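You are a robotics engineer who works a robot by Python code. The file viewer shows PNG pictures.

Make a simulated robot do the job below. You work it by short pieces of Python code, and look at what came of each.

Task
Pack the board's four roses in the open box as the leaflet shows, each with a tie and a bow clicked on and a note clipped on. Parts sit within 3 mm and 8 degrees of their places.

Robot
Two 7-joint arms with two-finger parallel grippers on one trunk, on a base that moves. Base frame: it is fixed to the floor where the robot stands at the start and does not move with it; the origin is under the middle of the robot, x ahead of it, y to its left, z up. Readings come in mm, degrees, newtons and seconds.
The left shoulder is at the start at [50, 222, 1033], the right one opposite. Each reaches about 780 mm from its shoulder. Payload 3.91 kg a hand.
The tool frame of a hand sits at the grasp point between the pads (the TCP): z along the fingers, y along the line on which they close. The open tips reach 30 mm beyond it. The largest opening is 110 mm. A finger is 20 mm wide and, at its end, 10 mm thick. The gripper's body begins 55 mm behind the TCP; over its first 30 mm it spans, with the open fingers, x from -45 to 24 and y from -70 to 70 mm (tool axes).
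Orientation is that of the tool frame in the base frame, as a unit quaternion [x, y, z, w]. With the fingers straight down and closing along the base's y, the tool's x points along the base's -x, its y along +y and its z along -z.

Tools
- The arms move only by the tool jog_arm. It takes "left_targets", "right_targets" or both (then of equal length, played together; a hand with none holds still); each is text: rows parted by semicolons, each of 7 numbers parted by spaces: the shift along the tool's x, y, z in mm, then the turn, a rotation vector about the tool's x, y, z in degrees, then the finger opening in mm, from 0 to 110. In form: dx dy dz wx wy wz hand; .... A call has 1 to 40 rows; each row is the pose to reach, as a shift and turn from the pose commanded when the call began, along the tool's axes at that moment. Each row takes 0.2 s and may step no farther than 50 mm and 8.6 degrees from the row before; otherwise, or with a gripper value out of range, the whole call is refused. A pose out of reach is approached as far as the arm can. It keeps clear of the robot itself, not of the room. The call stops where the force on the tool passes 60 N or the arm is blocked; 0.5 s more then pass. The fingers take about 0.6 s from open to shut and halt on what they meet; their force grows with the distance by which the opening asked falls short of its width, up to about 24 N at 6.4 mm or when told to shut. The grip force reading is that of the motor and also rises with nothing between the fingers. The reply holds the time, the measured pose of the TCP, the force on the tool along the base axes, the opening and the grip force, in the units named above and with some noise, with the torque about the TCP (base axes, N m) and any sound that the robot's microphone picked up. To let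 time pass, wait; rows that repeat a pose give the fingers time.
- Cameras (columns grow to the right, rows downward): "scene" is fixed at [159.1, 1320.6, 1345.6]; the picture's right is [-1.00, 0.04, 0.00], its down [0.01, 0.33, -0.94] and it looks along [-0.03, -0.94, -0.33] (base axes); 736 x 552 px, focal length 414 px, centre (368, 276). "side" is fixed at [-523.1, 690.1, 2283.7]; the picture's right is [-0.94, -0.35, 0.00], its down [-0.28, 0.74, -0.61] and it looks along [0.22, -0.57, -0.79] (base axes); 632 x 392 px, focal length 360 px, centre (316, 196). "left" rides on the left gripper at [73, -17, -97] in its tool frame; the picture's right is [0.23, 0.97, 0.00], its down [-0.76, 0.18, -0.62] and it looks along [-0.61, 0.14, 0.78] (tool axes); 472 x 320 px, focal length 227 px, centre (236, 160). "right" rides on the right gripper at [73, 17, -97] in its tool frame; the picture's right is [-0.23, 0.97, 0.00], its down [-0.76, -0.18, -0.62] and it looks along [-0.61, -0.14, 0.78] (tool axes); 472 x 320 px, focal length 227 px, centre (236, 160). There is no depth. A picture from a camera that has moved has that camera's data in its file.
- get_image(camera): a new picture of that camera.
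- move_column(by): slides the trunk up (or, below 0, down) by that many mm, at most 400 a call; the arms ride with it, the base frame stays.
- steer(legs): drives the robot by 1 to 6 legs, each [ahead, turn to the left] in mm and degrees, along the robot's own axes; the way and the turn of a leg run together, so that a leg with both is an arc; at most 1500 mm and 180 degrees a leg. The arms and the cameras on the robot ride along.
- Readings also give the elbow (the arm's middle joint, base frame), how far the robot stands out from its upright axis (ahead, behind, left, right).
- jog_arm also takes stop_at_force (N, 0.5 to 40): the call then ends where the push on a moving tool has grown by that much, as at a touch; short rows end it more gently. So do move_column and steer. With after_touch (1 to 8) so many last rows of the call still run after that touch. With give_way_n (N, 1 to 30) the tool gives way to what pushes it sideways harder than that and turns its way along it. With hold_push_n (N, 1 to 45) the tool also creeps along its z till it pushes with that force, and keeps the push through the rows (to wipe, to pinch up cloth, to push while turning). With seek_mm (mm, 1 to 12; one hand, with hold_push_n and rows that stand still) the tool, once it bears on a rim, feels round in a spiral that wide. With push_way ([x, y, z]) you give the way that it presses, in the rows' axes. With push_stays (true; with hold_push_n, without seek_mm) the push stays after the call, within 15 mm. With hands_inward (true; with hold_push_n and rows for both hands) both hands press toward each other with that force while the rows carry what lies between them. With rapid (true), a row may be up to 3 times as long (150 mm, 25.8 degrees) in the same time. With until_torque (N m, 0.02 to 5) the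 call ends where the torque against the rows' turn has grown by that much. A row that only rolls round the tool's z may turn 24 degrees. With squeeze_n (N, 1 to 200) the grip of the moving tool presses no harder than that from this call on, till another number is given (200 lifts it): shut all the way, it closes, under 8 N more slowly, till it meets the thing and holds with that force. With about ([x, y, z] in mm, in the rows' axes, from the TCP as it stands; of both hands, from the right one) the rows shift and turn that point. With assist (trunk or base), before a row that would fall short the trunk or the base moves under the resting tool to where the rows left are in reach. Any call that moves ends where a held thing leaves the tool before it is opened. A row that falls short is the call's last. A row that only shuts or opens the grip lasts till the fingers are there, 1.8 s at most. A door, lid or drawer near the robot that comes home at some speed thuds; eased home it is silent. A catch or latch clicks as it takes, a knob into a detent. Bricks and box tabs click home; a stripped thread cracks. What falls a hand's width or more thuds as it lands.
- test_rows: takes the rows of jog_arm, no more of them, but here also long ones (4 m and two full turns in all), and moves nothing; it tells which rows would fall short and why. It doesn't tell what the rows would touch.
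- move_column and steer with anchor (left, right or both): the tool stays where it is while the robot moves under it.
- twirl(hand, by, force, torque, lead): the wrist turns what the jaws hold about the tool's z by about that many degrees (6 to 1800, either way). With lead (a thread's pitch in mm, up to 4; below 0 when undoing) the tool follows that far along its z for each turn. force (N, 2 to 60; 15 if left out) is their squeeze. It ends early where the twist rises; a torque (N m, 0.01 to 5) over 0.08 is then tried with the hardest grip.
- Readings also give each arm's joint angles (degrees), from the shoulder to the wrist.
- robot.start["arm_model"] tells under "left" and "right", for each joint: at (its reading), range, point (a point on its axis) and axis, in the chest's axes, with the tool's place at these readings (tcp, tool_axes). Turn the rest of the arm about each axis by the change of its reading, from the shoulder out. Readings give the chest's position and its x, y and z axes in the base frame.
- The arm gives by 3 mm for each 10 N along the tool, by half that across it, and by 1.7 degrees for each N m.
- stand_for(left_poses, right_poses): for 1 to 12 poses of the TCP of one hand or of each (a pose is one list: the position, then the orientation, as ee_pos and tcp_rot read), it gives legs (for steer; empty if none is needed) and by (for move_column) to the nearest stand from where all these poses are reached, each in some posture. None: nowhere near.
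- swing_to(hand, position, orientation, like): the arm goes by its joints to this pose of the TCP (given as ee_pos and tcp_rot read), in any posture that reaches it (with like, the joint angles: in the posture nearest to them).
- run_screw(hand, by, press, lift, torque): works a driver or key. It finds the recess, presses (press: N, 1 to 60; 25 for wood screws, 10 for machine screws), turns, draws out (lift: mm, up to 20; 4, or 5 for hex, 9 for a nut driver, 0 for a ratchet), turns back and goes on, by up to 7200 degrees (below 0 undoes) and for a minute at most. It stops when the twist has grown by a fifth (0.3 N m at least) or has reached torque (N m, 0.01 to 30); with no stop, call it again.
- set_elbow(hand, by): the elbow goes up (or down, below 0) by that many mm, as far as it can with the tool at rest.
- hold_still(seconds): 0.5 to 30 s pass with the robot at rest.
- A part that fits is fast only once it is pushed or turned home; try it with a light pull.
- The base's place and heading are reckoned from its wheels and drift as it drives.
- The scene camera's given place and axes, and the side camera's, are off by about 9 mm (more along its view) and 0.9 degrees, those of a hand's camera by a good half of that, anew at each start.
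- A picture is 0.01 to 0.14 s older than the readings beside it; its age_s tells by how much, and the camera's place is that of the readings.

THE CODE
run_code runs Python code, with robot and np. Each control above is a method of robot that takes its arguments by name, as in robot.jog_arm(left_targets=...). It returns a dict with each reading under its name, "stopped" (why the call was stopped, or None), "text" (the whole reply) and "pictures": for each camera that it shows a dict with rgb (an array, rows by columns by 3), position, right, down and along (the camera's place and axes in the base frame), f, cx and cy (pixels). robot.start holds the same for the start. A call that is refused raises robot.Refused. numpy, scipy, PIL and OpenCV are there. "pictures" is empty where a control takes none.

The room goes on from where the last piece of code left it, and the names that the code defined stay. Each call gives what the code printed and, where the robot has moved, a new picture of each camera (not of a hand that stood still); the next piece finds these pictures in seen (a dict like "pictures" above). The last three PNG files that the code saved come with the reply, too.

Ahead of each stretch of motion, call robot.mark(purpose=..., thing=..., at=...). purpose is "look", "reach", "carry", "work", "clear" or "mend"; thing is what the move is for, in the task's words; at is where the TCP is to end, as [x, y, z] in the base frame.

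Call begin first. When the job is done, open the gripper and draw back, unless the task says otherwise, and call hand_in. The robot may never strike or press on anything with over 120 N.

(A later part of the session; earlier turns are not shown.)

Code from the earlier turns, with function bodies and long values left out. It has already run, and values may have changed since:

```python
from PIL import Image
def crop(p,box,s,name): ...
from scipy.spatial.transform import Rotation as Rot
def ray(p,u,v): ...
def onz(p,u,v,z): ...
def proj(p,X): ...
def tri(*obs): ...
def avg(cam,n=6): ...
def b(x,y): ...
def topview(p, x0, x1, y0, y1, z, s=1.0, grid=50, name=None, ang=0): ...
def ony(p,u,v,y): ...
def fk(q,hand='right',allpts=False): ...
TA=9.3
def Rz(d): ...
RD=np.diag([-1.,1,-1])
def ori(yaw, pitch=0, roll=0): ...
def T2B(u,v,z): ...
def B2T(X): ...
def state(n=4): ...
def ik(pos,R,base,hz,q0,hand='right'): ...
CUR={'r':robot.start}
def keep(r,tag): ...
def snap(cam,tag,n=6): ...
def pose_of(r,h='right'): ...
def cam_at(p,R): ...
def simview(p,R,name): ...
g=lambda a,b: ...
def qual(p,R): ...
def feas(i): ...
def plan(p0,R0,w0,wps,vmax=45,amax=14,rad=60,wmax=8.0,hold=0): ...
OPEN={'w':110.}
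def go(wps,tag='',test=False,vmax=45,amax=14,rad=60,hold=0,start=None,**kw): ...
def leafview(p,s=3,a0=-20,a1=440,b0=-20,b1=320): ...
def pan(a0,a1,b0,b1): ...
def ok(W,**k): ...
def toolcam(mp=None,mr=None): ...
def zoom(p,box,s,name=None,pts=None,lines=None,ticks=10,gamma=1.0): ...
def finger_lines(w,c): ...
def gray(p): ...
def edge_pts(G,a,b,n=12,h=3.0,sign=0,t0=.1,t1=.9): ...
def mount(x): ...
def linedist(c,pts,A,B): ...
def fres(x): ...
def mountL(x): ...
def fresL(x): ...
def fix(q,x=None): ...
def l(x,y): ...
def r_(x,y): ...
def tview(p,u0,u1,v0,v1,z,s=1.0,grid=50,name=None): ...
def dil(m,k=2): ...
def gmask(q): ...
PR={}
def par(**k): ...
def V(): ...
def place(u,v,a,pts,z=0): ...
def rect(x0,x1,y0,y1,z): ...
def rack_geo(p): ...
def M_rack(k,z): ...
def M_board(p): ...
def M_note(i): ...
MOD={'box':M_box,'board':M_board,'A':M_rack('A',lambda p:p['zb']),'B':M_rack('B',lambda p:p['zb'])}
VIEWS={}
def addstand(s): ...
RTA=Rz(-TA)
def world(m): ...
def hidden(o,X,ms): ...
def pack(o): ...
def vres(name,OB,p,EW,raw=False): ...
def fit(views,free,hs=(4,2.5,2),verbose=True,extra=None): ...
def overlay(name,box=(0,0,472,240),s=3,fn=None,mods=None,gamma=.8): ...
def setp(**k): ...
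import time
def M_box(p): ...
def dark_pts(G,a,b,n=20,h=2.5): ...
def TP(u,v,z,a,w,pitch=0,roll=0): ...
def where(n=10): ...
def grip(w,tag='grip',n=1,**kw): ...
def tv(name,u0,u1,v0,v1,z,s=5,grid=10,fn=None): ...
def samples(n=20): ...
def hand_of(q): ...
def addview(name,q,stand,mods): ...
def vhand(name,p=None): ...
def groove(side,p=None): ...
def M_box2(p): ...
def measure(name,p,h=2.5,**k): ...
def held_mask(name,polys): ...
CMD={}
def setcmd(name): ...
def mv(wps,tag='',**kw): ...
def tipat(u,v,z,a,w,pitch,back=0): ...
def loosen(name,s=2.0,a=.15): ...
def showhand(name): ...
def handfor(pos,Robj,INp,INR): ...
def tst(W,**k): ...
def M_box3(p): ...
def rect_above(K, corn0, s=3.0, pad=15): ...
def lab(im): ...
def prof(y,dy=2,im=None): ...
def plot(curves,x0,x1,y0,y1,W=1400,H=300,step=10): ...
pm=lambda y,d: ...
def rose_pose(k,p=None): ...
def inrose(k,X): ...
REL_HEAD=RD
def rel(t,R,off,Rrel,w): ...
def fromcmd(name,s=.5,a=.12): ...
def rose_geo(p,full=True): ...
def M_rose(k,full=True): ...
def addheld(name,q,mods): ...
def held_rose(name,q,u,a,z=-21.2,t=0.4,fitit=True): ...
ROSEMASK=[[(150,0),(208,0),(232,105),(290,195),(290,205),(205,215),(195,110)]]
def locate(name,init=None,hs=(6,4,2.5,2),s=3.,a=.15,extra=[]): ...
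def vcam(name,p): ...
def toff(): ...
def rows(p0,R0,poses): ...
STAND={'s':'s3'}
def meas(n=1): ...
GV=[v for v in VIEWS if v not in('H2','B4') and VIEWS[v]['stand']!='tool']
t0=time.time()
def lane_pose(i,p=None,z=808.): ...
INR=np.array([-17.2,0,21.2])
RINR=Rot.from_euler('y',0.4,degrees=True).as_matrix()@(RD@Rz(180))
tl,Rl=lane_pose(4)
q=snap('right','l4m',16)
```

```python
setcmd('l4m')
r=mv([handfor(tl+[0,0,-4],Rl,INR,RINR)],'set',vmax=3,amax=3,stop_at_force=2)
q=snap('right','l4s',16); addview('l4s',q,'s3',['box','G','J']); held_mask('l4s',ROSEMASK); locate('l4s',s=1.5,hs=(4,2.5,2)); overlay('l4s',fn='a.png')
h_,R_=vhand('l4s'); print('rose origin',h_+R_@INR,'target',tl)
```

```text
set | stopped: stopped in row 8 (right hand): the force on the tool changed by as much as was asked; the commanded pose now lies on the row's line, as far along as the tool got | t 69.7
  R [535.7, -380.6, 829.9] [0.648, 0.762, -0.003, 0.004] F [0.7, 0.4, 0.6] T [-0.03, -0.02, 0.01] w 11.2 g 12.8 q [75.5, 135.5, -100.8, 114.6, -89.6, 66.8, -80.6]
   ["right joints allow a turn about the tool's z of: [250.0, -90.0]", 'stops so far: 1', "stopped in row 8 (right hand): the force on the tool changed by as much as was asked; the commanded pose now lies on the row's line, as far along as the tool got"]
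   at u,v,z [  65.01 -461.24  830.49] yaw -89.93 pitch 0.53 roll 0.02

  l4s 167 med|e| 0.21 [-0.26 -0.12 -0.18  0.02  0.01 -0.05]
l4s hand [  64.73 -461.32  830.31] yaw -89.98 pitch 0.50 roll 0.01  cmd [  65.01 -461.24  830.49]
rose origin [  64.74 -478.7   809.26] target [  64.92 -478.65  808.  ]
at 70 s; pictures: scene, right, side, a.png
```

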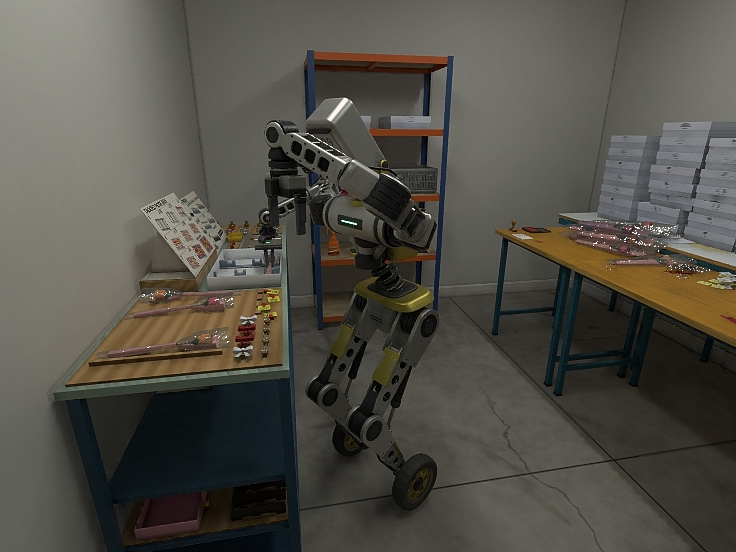

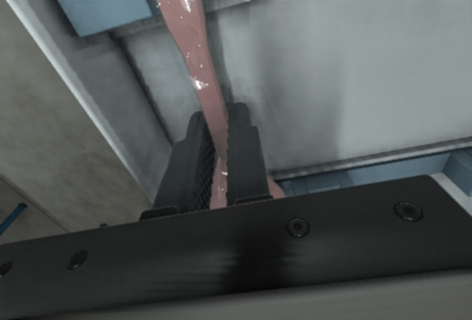

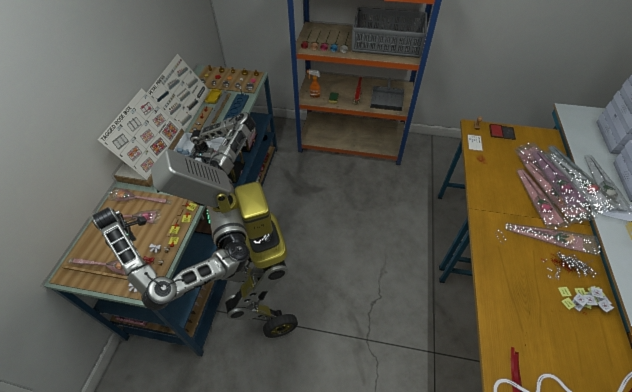

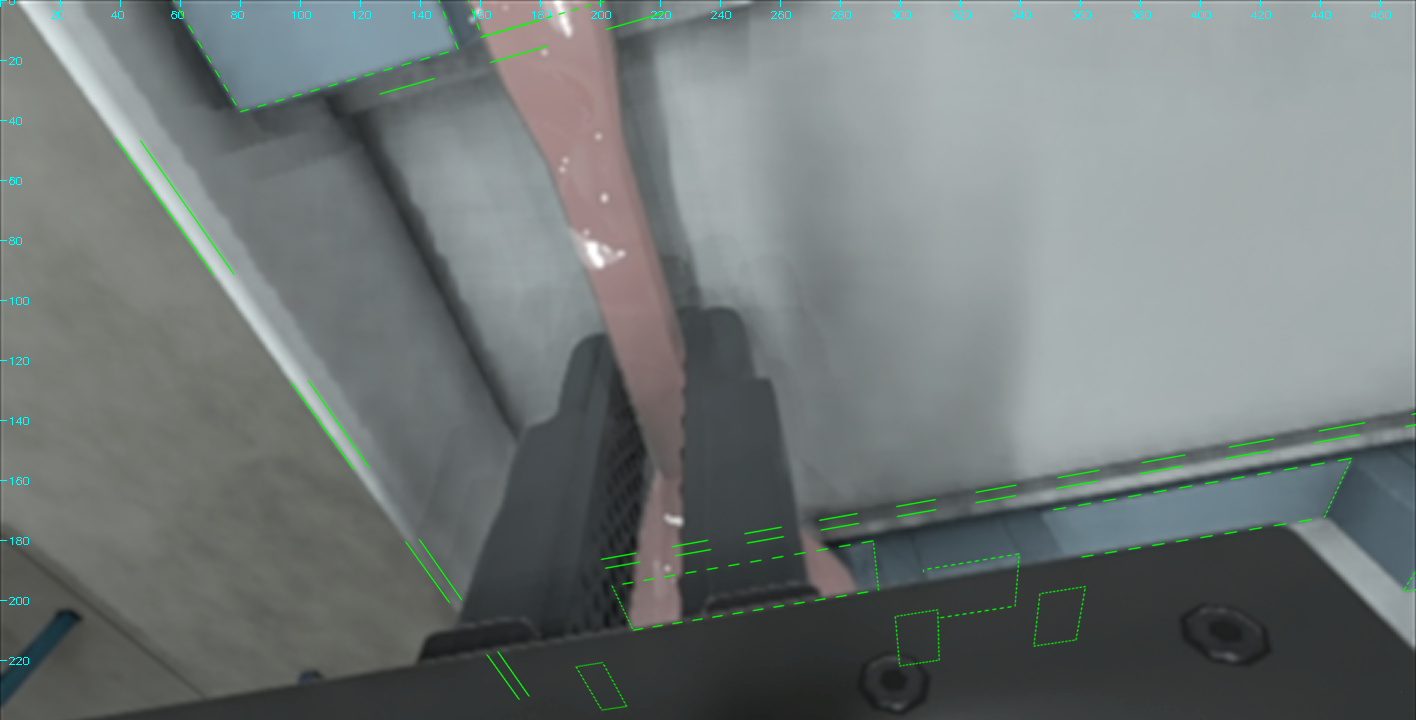

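```python
def boxrose(k,i,z=809.):
    t,R=lane_pose(i); par(**{k+'u':(t[0],1.5),k+'v':(t[1],1.5),k+'a':(np.degrees(np.arctan2(R[1,0],R[0,0])),.7),k+'z':(z,1.5),k+'t':(0,1.)}); MOD[k]=M_rose(k,False); MOD[k+'F']=M_rose(k,True)
def sameas(name,other):
    for i in range(6): PR['%s_%d'%(name,i)]=list(PR['%s_%d'%(other,i)])
    VIEWS[name]['hand']=VIEWS[other]['hand']
robot.mark(purpose='clear',thing='first pink rose',at=list(np.round(T2B(65,-461,905))))
r=grip(27,'open')
q=snap('right','l4o',12); boxrose('q4',4); addview('l4o',q,'s3',['q4']); sameas('l4o','l4s'); fit(['l4o'],['q4[uvazt]'],hs=(3,2)); overlay('l4o',fn='a.png',mods=['q4F','G','J'])
t3,Rr3=rose_pose('r3'); H3_=rel(t3,Rr3,[17,0,112],REL_HEAD,55)
robot.mark(purpose='reach',thing='second pink rose',at=list(np.round(rel(t3,Rr3,[17,0,21],REL_HEAD,0)[0])))
setcmd('l4s')
W=[TP(66,-461,905,-90,30),TP(210,-270,920,-45,45),H3_]
if tst(W,rad=60):
    r=mv(W,'hover r3',rad=60)
    q=snap('right','r3h',16); addview('r3h',q,'s3',['board','r3','r4','r1']); loosen('r3h',.9,.1); overlay('r3h',fn='b.png',mods=['board','r3F','r4F'])
```

```text
open | stopped: None | t 70.3
  R [537.3, -380.6, 830.5] [0.648, 0.762, -0.003, 0.004] F [-0.3, -0.1, 0.0] T [0.01, -0.06, -0.01] w 27.1 g 0.0 q [75.4, 135.4, -100.7, 114.8, -89.7, 66.7, -80.4]
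q4u=64.01(0.23) q4v=-479.60(0.61) q4a=89.85(0.19) q4z=809.34(0.81) q4t=2.59(0.58)
  l4o 75 med|e| 0.40 [-0.26 -0.12 -0.18  0.02  0.01 -0.05]
17 every row is in reach
hover r3 | stopped: None | t 74.1
  R [736.4, 57.9, 913.6] [-0.148, 0.988, -0.004, -0.031] F [-0.1, 0.0, 0.5] T [0.01, -0.02, 0.02] w 54.2 g 0.0 q [80.1, 47.6, -69.2, 66.7, -99.2, 102.3, -139.2]
   ["right joints allow a turn about the tool's z of: [310.0, -30.0]", 'stops so far: 1']
   at u,v,z [330.44 -61.84 913.71] yaw 7.82 pitch -3.62 roll 0.06
at 74 s; pictures: scene, right, side, a.png, b.png
```

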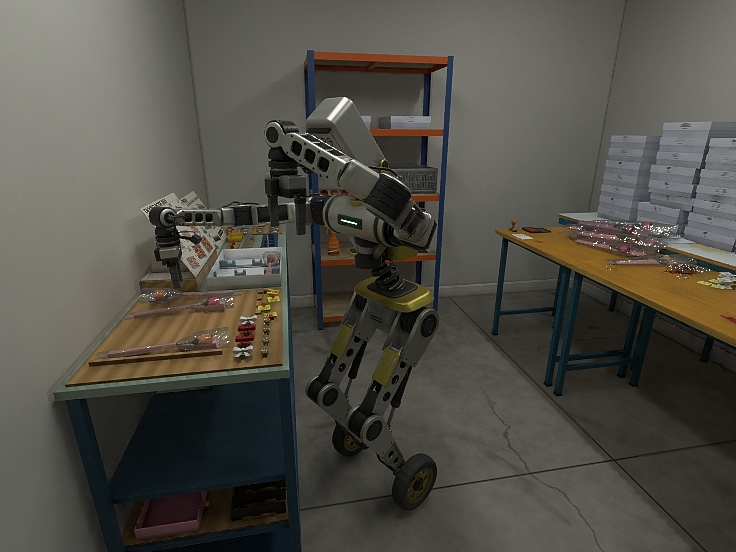

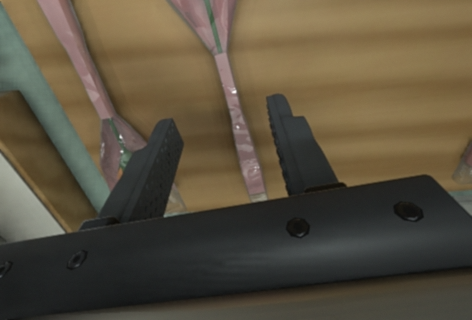

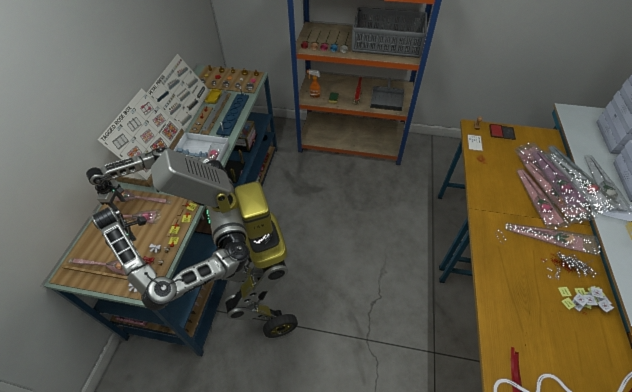

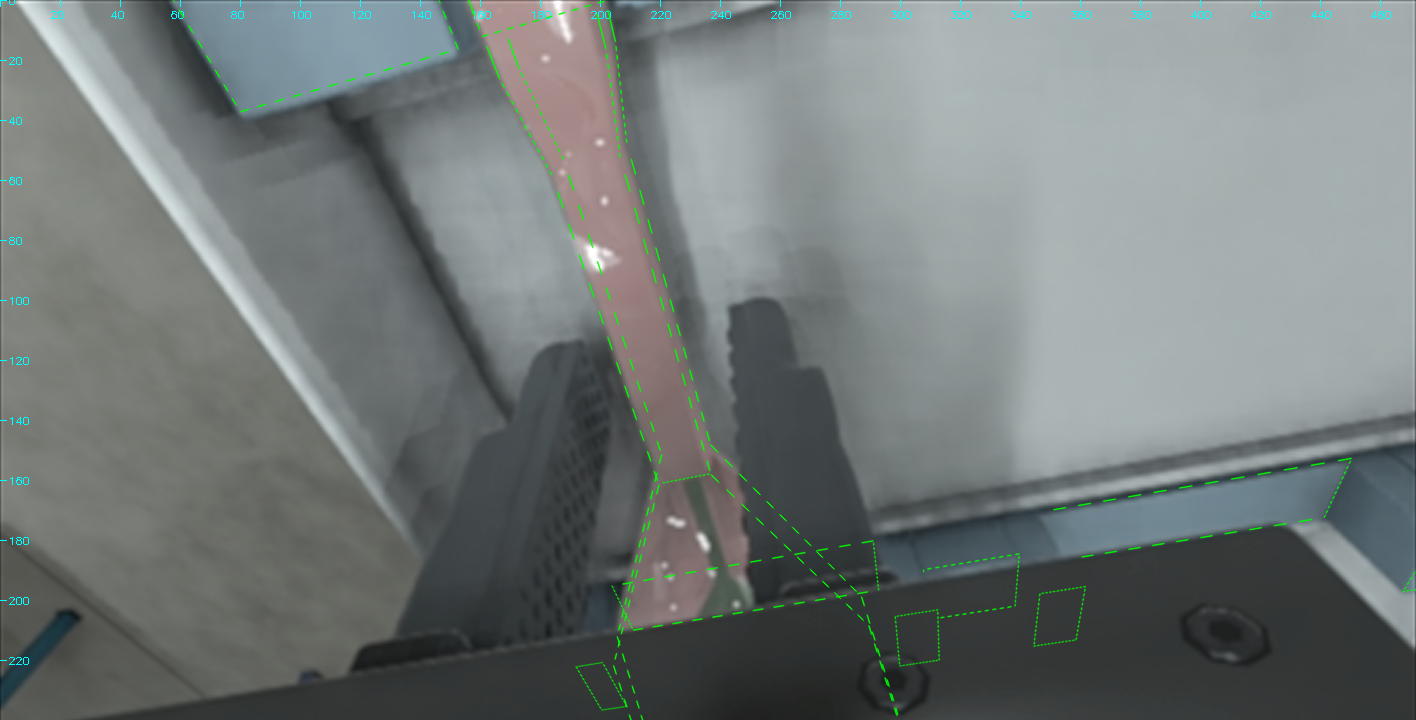

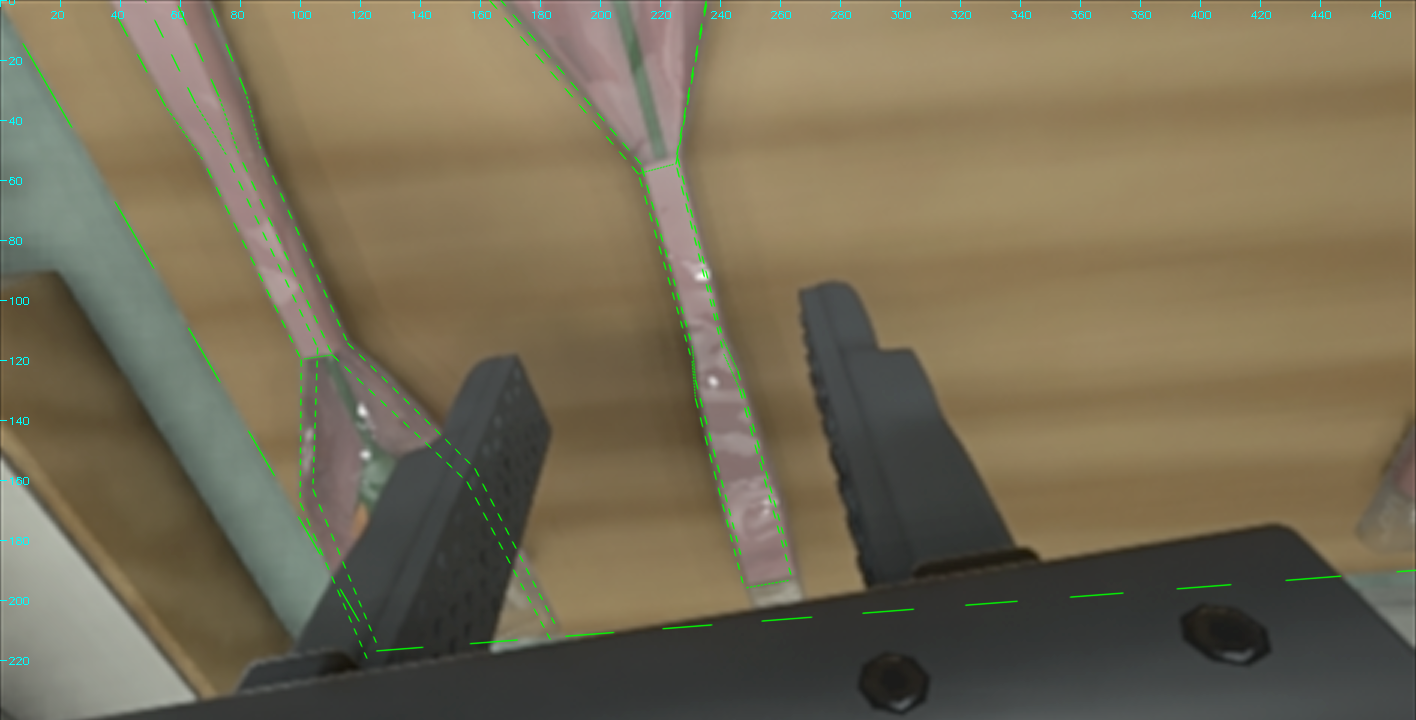

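```python
OB=fit(['r3h','s3a','r2h','r2g','R2'],['r[34][uva]','r3h_.'],hs=(3,2)); showhand('r3h'); setcmd('r3h')
t3,Rr3=rose_pose('r3')
r=mv([rel(t3,Rr3,[17,0,62],REL_HEAD,34),rel(t3,Rr3,[17,0,21],REL_HEAD,28)],'down r3',vmax=20,amax=9)
q=snap('right','r3g',12); addview('r3g',q,'s3',['r3','r4']); loosen('r3g',.9,.1)
OB=fit(['r3g','r3h','s3a','r2h','r2g','R2'],['r[34][uva]','r3[gh]_.'],hs=(4,2.5,2)); hg,Rg=showhand('r3g'); t3,Rr3=rose_pose('r3'); print('rose origin in tool',Rg.T@(t3-hg),np.degrees(Rot.from_matrix(Rg.T@Rr3@REL_HEAD).as_rotvec()))
overlay('r3g',fn='a.png',mods=['r3F','r4F'])
```

```text
r3u=306.46(0.13) r3v=-65.71(0.11) r3a=8.22(0.15) r4u=352.09(0.29) r4v=-180.78(0.15) r4a=182.99(0.12)
  r3h 173 med|e| 0.21 [ 1.08 -0.4   0.58  0.1  -0.03 -0.02]
  s3a 180 med|e| 0.24 [ 0.54  0.53 -0.6  -0.03 -0.12  0.06]
  r2h 169 med|e| 0.16 [ 0.54 -0.19 -0.1   0.05  0.03 -0.04]
  r2g 129 med|e| 0.19 [ 0.86  0.09 -0.81 -0.08 -0.02  0.07]
  R2 325 med|e| 0.17 [ 0.45  0.66 -0.15  0.1   0.04  0.02]
r3h hand [331.44 -62.4  914.29] yaw 7.81 pitch -3.57 roll 0.15  cmd [329.71 -62.35 912.58]
down r3 | stopped: None | t 75.8
  R [732.0, 56.1, 820.7] [-0.152, 0.988, -0.006, -0.029] F [0.2, -0.3, 0.1] T [-0.03, 0.03, -0.01] w 28.1 g 0.0 q [70.5, 47.5, -71.5, 66.6, -101.4, 91.0, -139.9]
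   ["right joints allow a turn about the tool's z of: [310.0, -30.0]", 'stops so far: 1']
   at u,v,z [325.81 -63.1  821.07] yaw 8.35 pitch -3.44 roll -0.11
r3u=306.44(0.13) r3v=-65.61(0.10) r3a=8.07(0.13) r4u=352.50(0.22) r4v=-180.77(0.14) r4a=182.99(0.12)
  r3g 78 med|e| 0.32 [ 0.81 -0.8  -1.28  0.03  0.02 -0.  ]
  r3h 174 med|e| 0.21 [ 1.2  -0.46  0.51  0.11 -0.03 -0.03]
  s3a 180 med|e| 0.23 [ 0.54  0.53 -0.6  -0.03 -0.12  0.06]
  r2h 169 med|e| 0.16 [ 0.54 -0.19 -0.1   0.05  0.03 -0.04]
  r2g 129 med|e| 0.18 [ 0.86  0.09 -0.81 -0.08 -0.02  0.07]
  R2 325 med|e| 0.17 [ 0.45  0.66 -0.15  0.1   0.04  0.02]
r3g hand [326.49 -64.03 819.8 ] yaw 8.36 pitch -3.45 roll -0.08  cmd [324.45 -63.11 821.73]
rose origin in tool [18.94  1.38 19.23] [-0.1  -0.16  0.29]
at 76 s; pictures: scene, right, side, a.png
```

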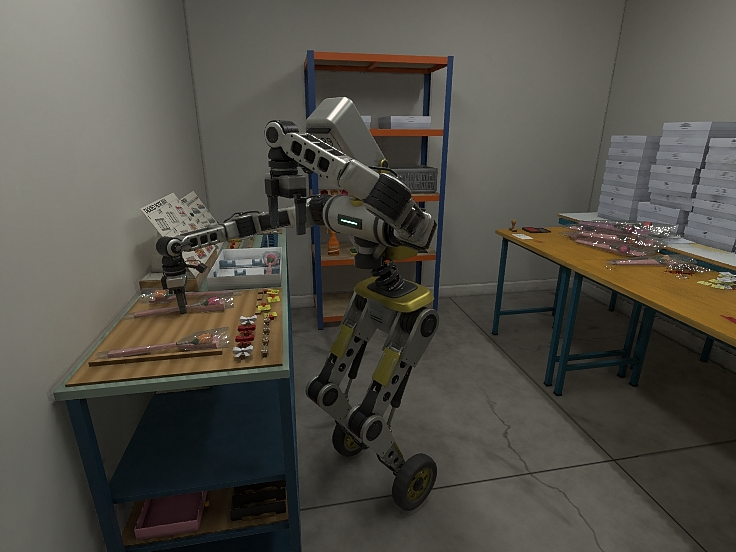

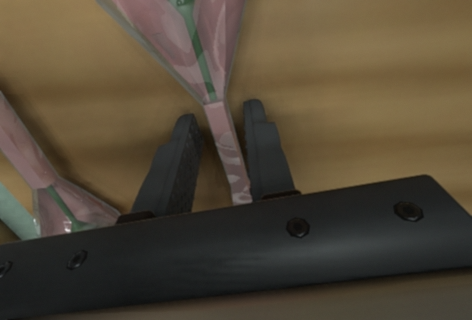

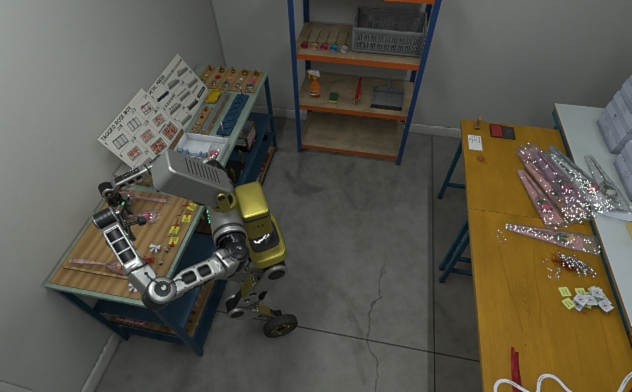

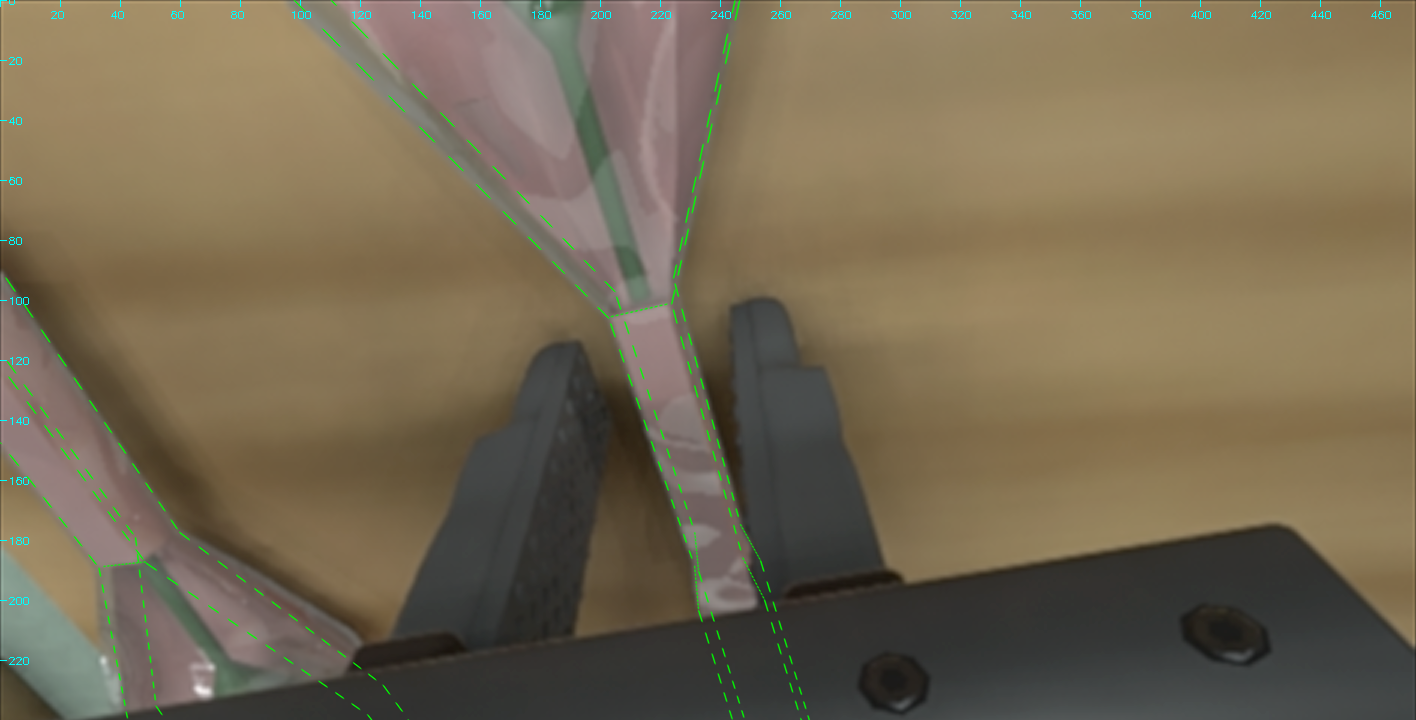

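```python
def close_centred(dy,w=24,sq=14):
    r=robot.jog_arm(right_targets='0 %.2f 0 0 0 0 %.1f; 0 %.2f 0 0 0 0 0; 0 %.2f 0 0 0 0 0; 0 %.2f 0 0 0 0 0'%(dy,w,dy,dy,dy),squeeze_n=sq); OPEN['w']=0; keep(r,'grip')
    CMD['p']=CMD['p']+CMD['R'][:,1]*dy; return r
setcmd('r3g'); r=close_centred(1.2)
q=snap('right','r3held',16)
a_,b_=held_rose('r3held',q,-18.7,0,z=-19.6,t=0); print(a_); overlay('r3held',fn='b.png',box=(90,0,290,215),s=4.5,mods=['r3heldR'])
INR=np.array([a_[0],0,a_[2]]); RINR=RD.copy()
tl,Rl=lane_pose(1,z=809); PL=handfor(tl,Rl,INR,RINR); HL=handfor(tl+[0,0,72],Rl,INR,RINR); print(B2T(PL[0]))
robot.mark(purpose='carry',thing='second pink rose',at=list(np.round(PL[0])))
W=[TP(318,-65,905,7,0,-1),TP(245,-190,912,-62,0),TP(236,-330,908,-86,0),HL]
if tst(W+[PL],rad=60,vmax=40,amax=10) and r['right_width']>9:
    # sweep of the stem's end against the leaflet
    ps=plan(CMD['p'],CMD['R'],0,W,40,10,60)
    for p_,R_,w in ps[::2]: print(B2T(p_+R_@(INR+[-195,0,0])).round(),end=' ')
```

```text
grip | stopped: None | t 77.3
  R [731.4, 55.8, 820.2] [-0.152, 0.988, -0.003, -0.028] F [0.6, 0.2, 0.4] T [-0.04, -0.01, 0.01] w 11.4 g 13.0 q [70.4, 47.6, -71.3, 66.7, -101.3, 90.8, -140.0]
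r3heldRu=-18.98(0.18) r3heldRv=0.12(0.20) r3heldRa=-1.07(0.40) r3heldRz=-19.58(0.30) r3heldRt=-0.32(0.97)
  r3held 11 med|e| 0.14 [0. 0. 0. 0. 0. 0.]
[18.98  0.12 19.58]
[ 239.12 -476.04  828.58]
24 every row is in reach
[499. -38. 796.] [495. -41. 841.] [486. -79. 883.] [ 462. -155.  886.] [ 426. -228.  888.] [ 379. -294.  890.] [ 326. -361.  892.] [ 280. -447.  890.] [ 247. -530.  887.] [ 242. -605.  883.] [ 239. -646.  881.]
at 77 s; pictures: scene, right, side, b.png
```

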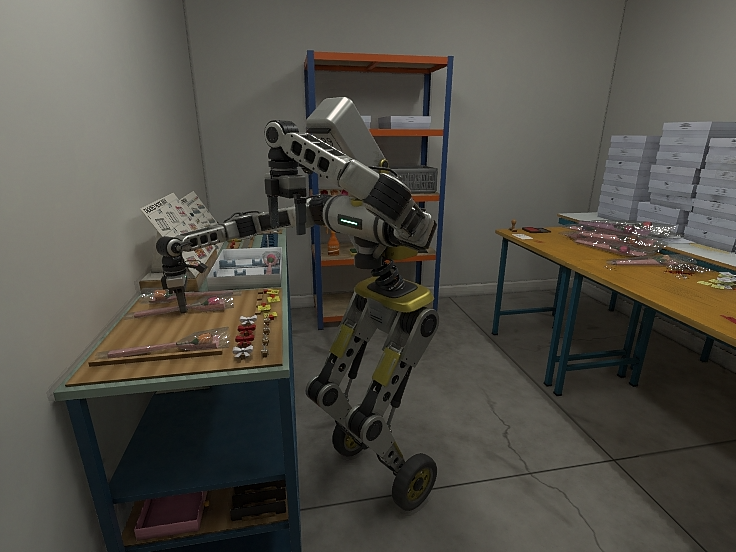

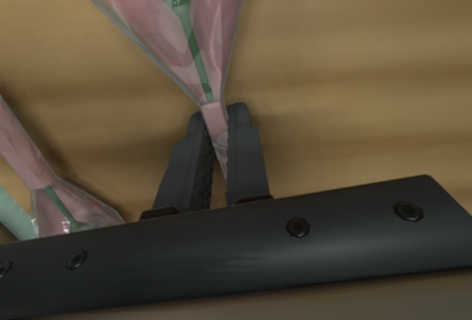

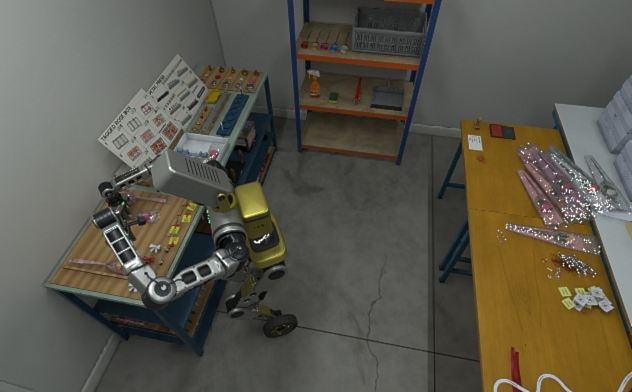

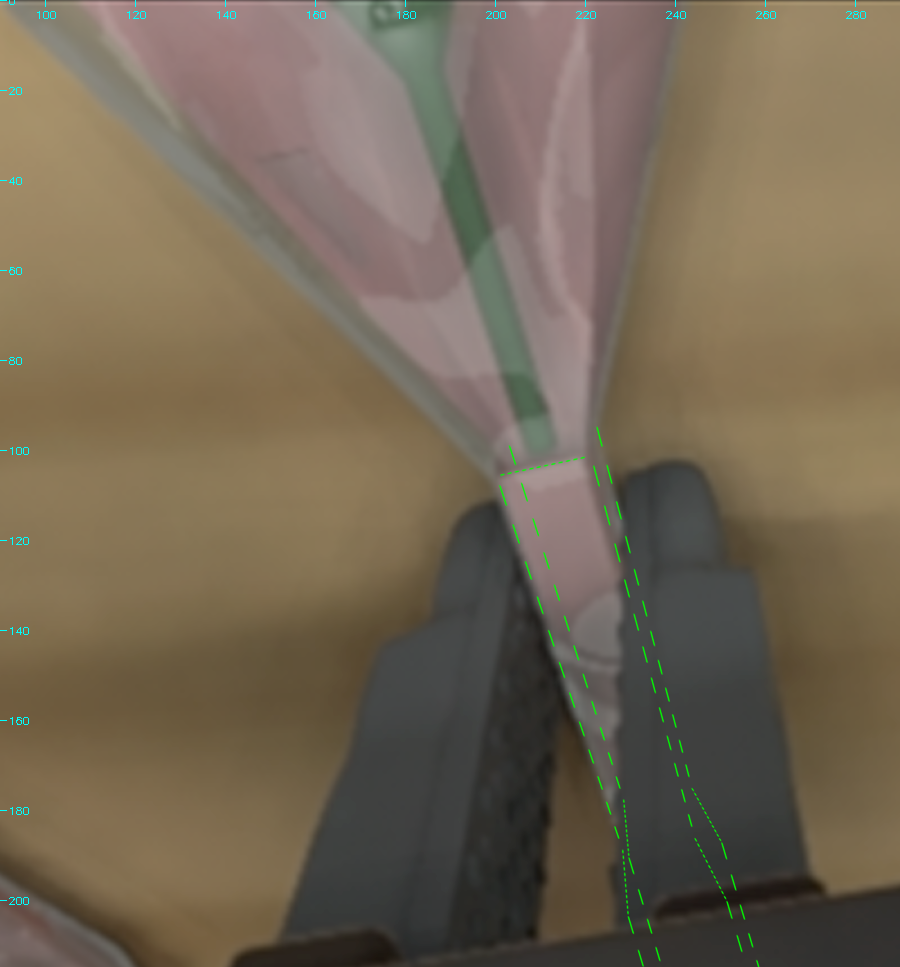

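```python
HANDPTS=np.array([[x,y,-55] for x in(-45,24) for y in(-70,70)]+[[95,y,z] for y in(-5,45) for z in(-115,-75)]+[[x,y,30] for x in(-10,10) for y in(-25,25)],float)
def clearance(W,extra=None,**k):
    pts=HANDPTS if extra is None else np.vstack([HANDPTS,extra]); m=1e9
    for p_,R_,w in plan(CMD['p'],CMD['R'],0,W,vmax=15,amax=15,rad=k.get('rad',60)):
        X=np.array([B2T(p_+R_@x) for x in pts]); du=(np.where(X[:,2]>835,322+(X[:,2]-830)*.5,300)-X[:,0])*.89; dv=X[:,1]+262
        m=min(m,np.maximum(du,dv).min())
    return m
def rosepts(INR,RINR): return np.array([INR+RINR@x for x in np.array([[195,-12,0],[195,12,0],[100,0,0],[-134,-41,0],[-134,41,0],[-60,32,0],[-60,-32,0]],float)])
W=[TP(316,-62,905,6,0,-1),TP(225,-75,912,-55,0),TP(215,-230,910,-88,0),HL]
print(clearance(W,rosepts(INR,RINR)))
if tst(W+[PL],rad=60,vmax=40,amax=10) and clearance(W,rosepts(INR,RINR))>18:
    r=mv(W,'carry',rad=60,vmax=40,amax=10)
    q=snap('right','l1h',16); HEADMASK=[[(85,0),(248,0),(232,105),(232,215),(205,215),(195,105)]]
    addview('l1h',q,'s3',['box','G','J']); held_mask('l1h',HEADMASK); locate('l1h',s=1.5,hs=(4,2.5,2)); overlay('l1h',fn='a.png',mods=['box','G','J','q4F'])
```

```text
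21.648399635955922
26 every row is in reach
carry | stopped: None | t 82.6
  R [708.1, -366.9, 899.1] [0.649, 0.761, 0.004, 0.001] F [0.0, -0.1, 0.2] T [0.01, -0.02, 0.03] w 11.4 g 12.8 q [63.4, 107.4, -73.8, 78.6, -80.4, 82.1, -86.9]
   ["right joints allow a turn about the tool's z of: [260.0, -80.0]", 'stops so far: 1']
   at u,v,z [ 236.72 -475.55  899.68] yaw -90.13 pitch -0.18 roll 0.43

  l1h 168 med|e| 0.20 [-0.22 -0.56 -0.32  0.1   0.01 -0.12]
l1h hand [ 236.41 -476.07  899.36] yaw -90.25 pitch -0.29 roll 0.43  cmd [ 239.12 -476.04  900.58]
at 83 s; pictures: scene, right, side, a.png
```

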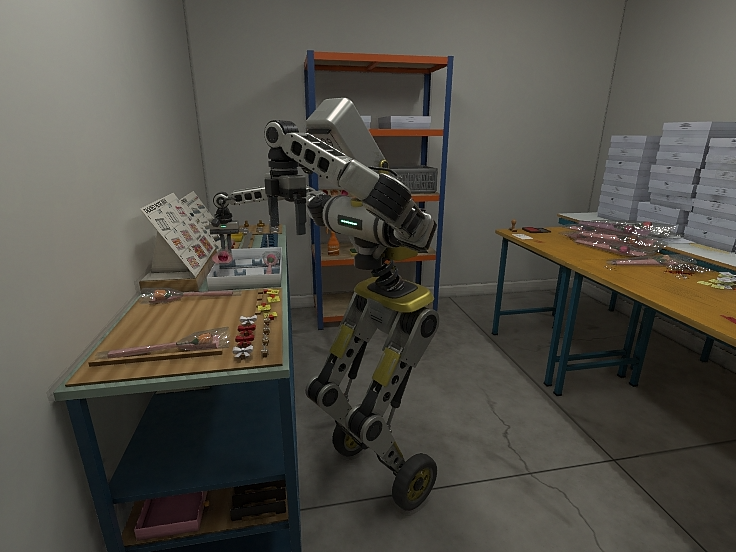

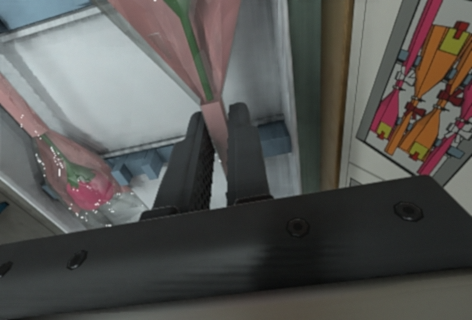

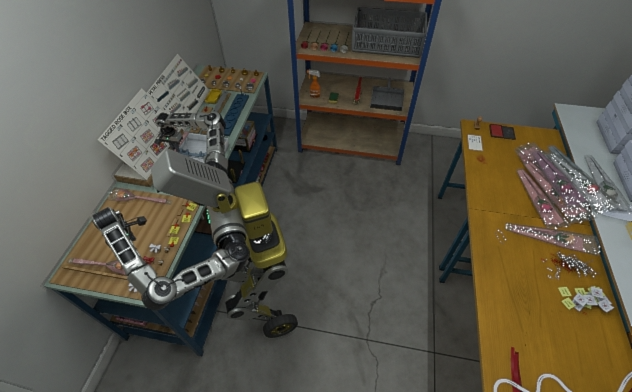

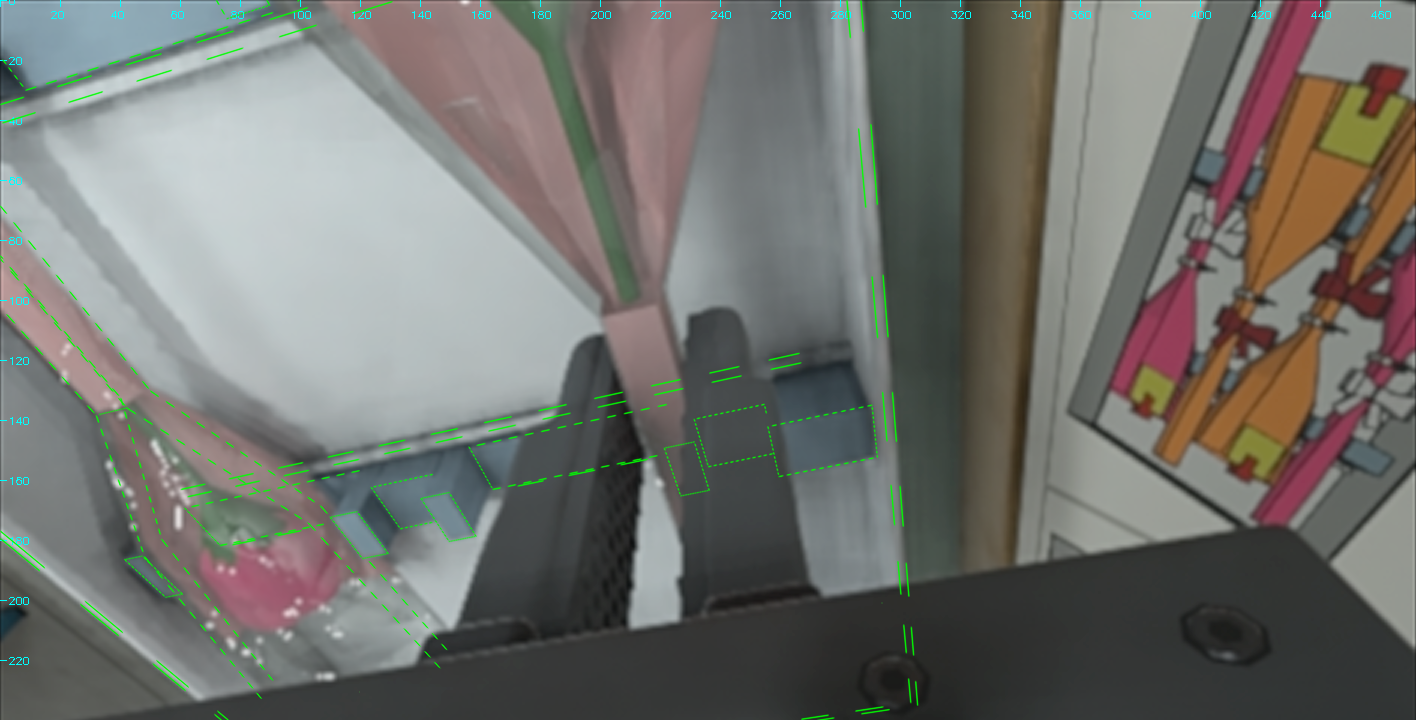

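```python
Image.fromarray(leafview(fix(VIEWS['l1h']['q']),11,160,290,190,300)).save('b.png')
setcmd('l1h')
r=mv([handfor(tl+[0,0,52],Rl,INR,RINR),handfor(tl+[0,0,17],Rl,INR,RINR)],'lower',vmax=16,amax=8,rad=15)
q=snap('right','l1m',16); addview('l1m',q,'s3',['box','G','J']); held_mask('l1m',HEADMASK); locate('l1m',s=1.2,hs=(4,2.5,2)); overlay('l1m',fn='a.png')
```

```text
lower | stopped: None | t 84.0
  R [713.5, -366.9, 846.6] [0.65, 0.76, -0.003, 0.0] F [0.2, -0.4, 0.2] T [-0.01, -0.03, -0.02] w 11.4 g 12.9 q [60.6, 104.1, -80.8, 76.1, -78.4, 73.1, -87.5]
   ["right joints allow a turn about the tool's z of: [260.0, -80.0]", 'stops so far: 1']
   at u,v,z [ 241.33 -475.05  846.3 ] yaw -90.32 pitch 0.16 roll -0.19

  l1m 143 med|e| 0.21 [-0.62 -0.94 -1.37 -0.05 -0.    0.07]
l1m hand [ 240.56 -475.88  844.93] yaw -90.25 pitch 0.20 roll -0.19  cmd [ 239.12 -476.04  845.58]
at 84 s; pictures: scene, right, side, b.png, a.png
```

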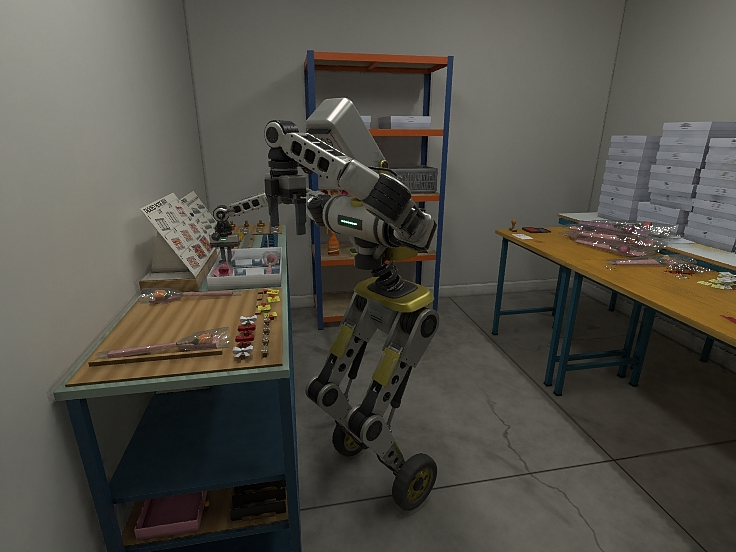

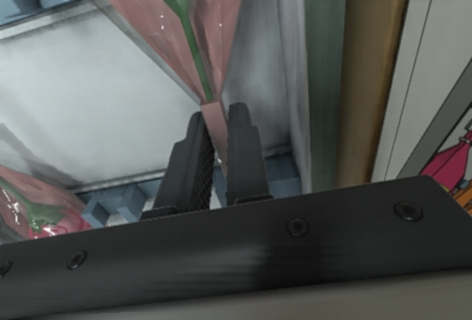

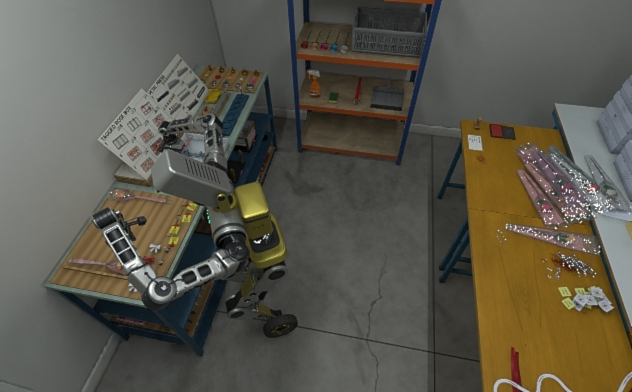

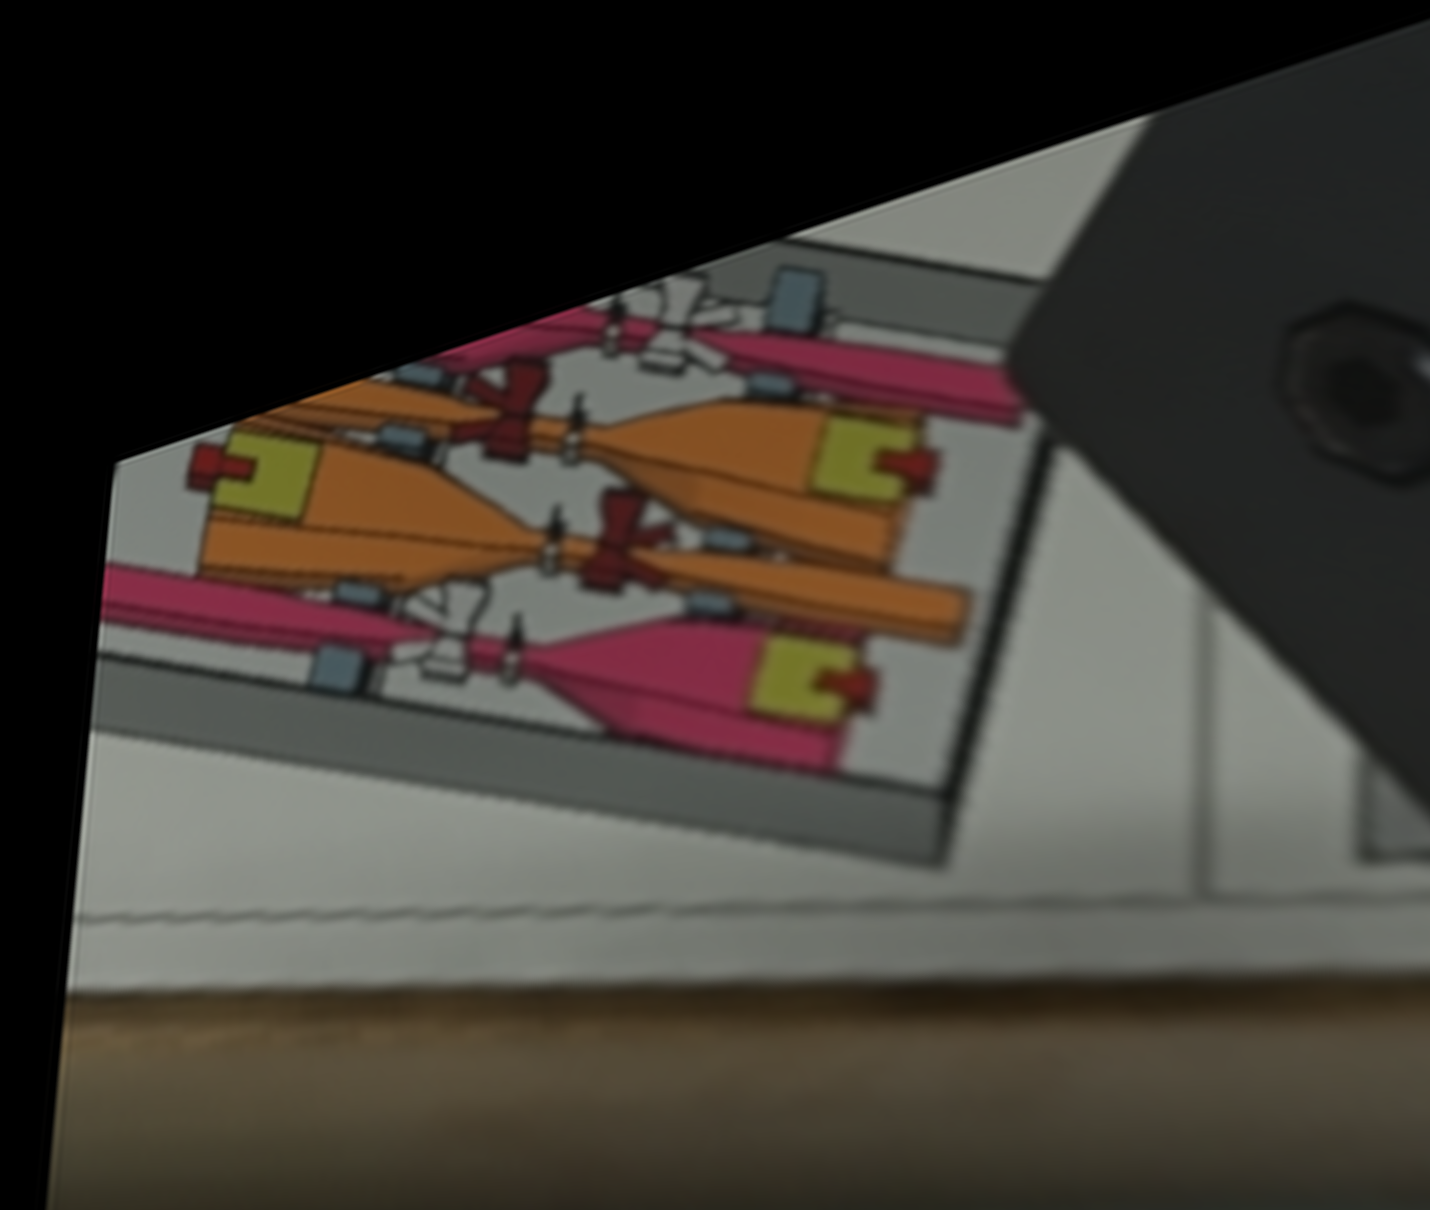

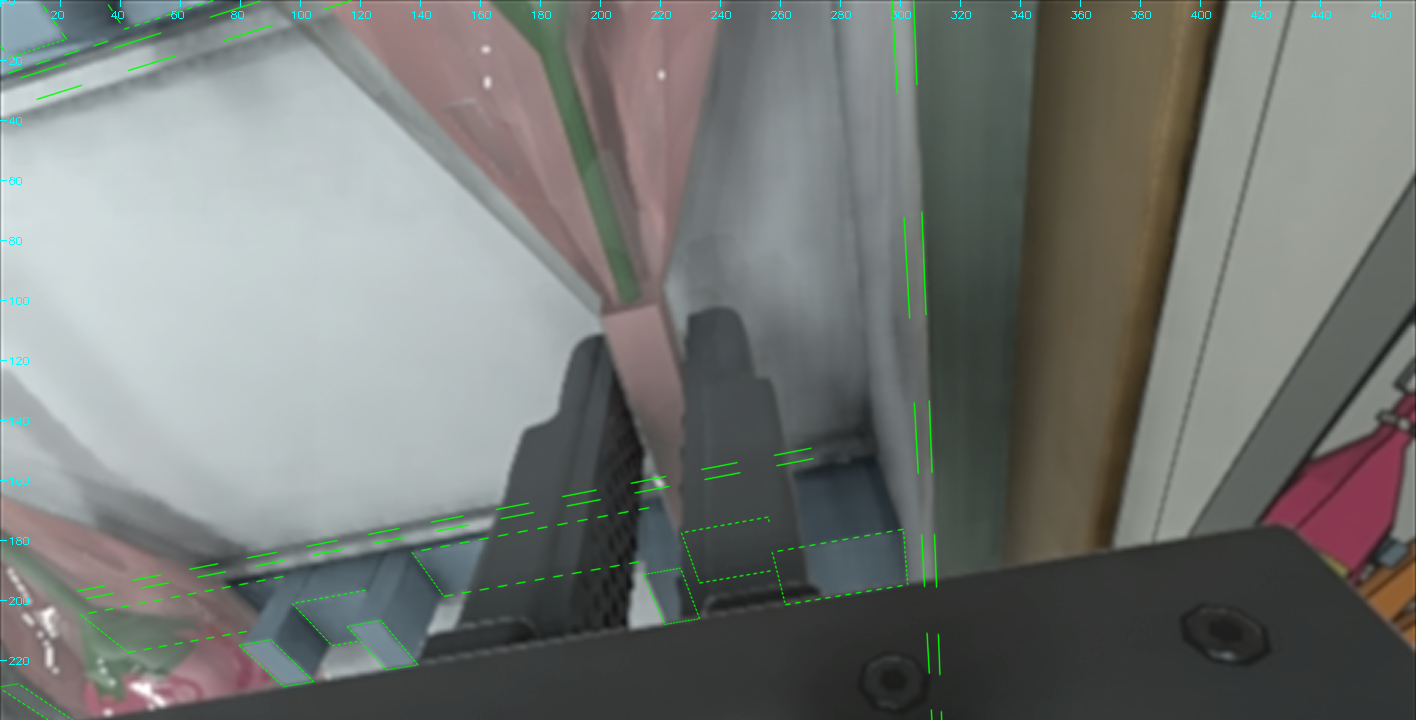

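```python
setcmd('l1m')
r=mv([handfor(tl+[0.3,0,11],Rl,INR,RINR),handfor(tl+[0.3,0,-4],Rl,INR,RINR)],'set',vmax=3,amax=3,stop_at_force=2,rad=2)
q=snap('right','l1s',16); addview('l1s',q,'s3',['box','G','J']); held_mask('l1s',HEADMASK); locate('l1s',s=1.2,hs=(4,2.5,2)); overlay('l1s',fn='a.png')
h_,R_=vhand('l1s'); print('rose origin',h_+R_@INR,'target',tl)
```

```text
set | stopped: stopped in row 8 (right hand): the force on the tool changed by as much as was asked; the commanded pose now lies on the row's line, as far along as the tool got | t 86.3
  R [711.4, -367.5, 828.6] [0.646, 0.763, 0.002, -0.001] F [-0.4, -0.5, 0.5] T [0.02, -0.02, 0.02] w 11.4 g 12.3 q [59.7, 103.5, -83.5, 75.8, -76.7, 69.6, -88.8]
   ["right joints allow a turn about the tool's z of: [260.0, -80.0]", 'stops so far: 1', "stopped in row 8 (right hand): the force on the tool changed by as much as was asked; the commanded pose now lies on the row's line, as far along as the tool got"]
   at u,v,z [ 239.02 -475.92  828.54] yaw -89.68 pitch -0.32 roll -0.02

  l1s 101 med|e| 0.23 [-0.77 -0.35 -0.66  0.09 -0.06  0.01]
l1s hand [ 238.2  -476.14  827.88] yaw -89.66 pitch -0.40 roll 0.05  cmd [ 239.02 -475.92  828.54]
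rose origin [ 238.11 -457.03  808.43] target [ 239.17 -457.06  809.  ]
at 86 s; pictures: scene, right, side, a.png
```

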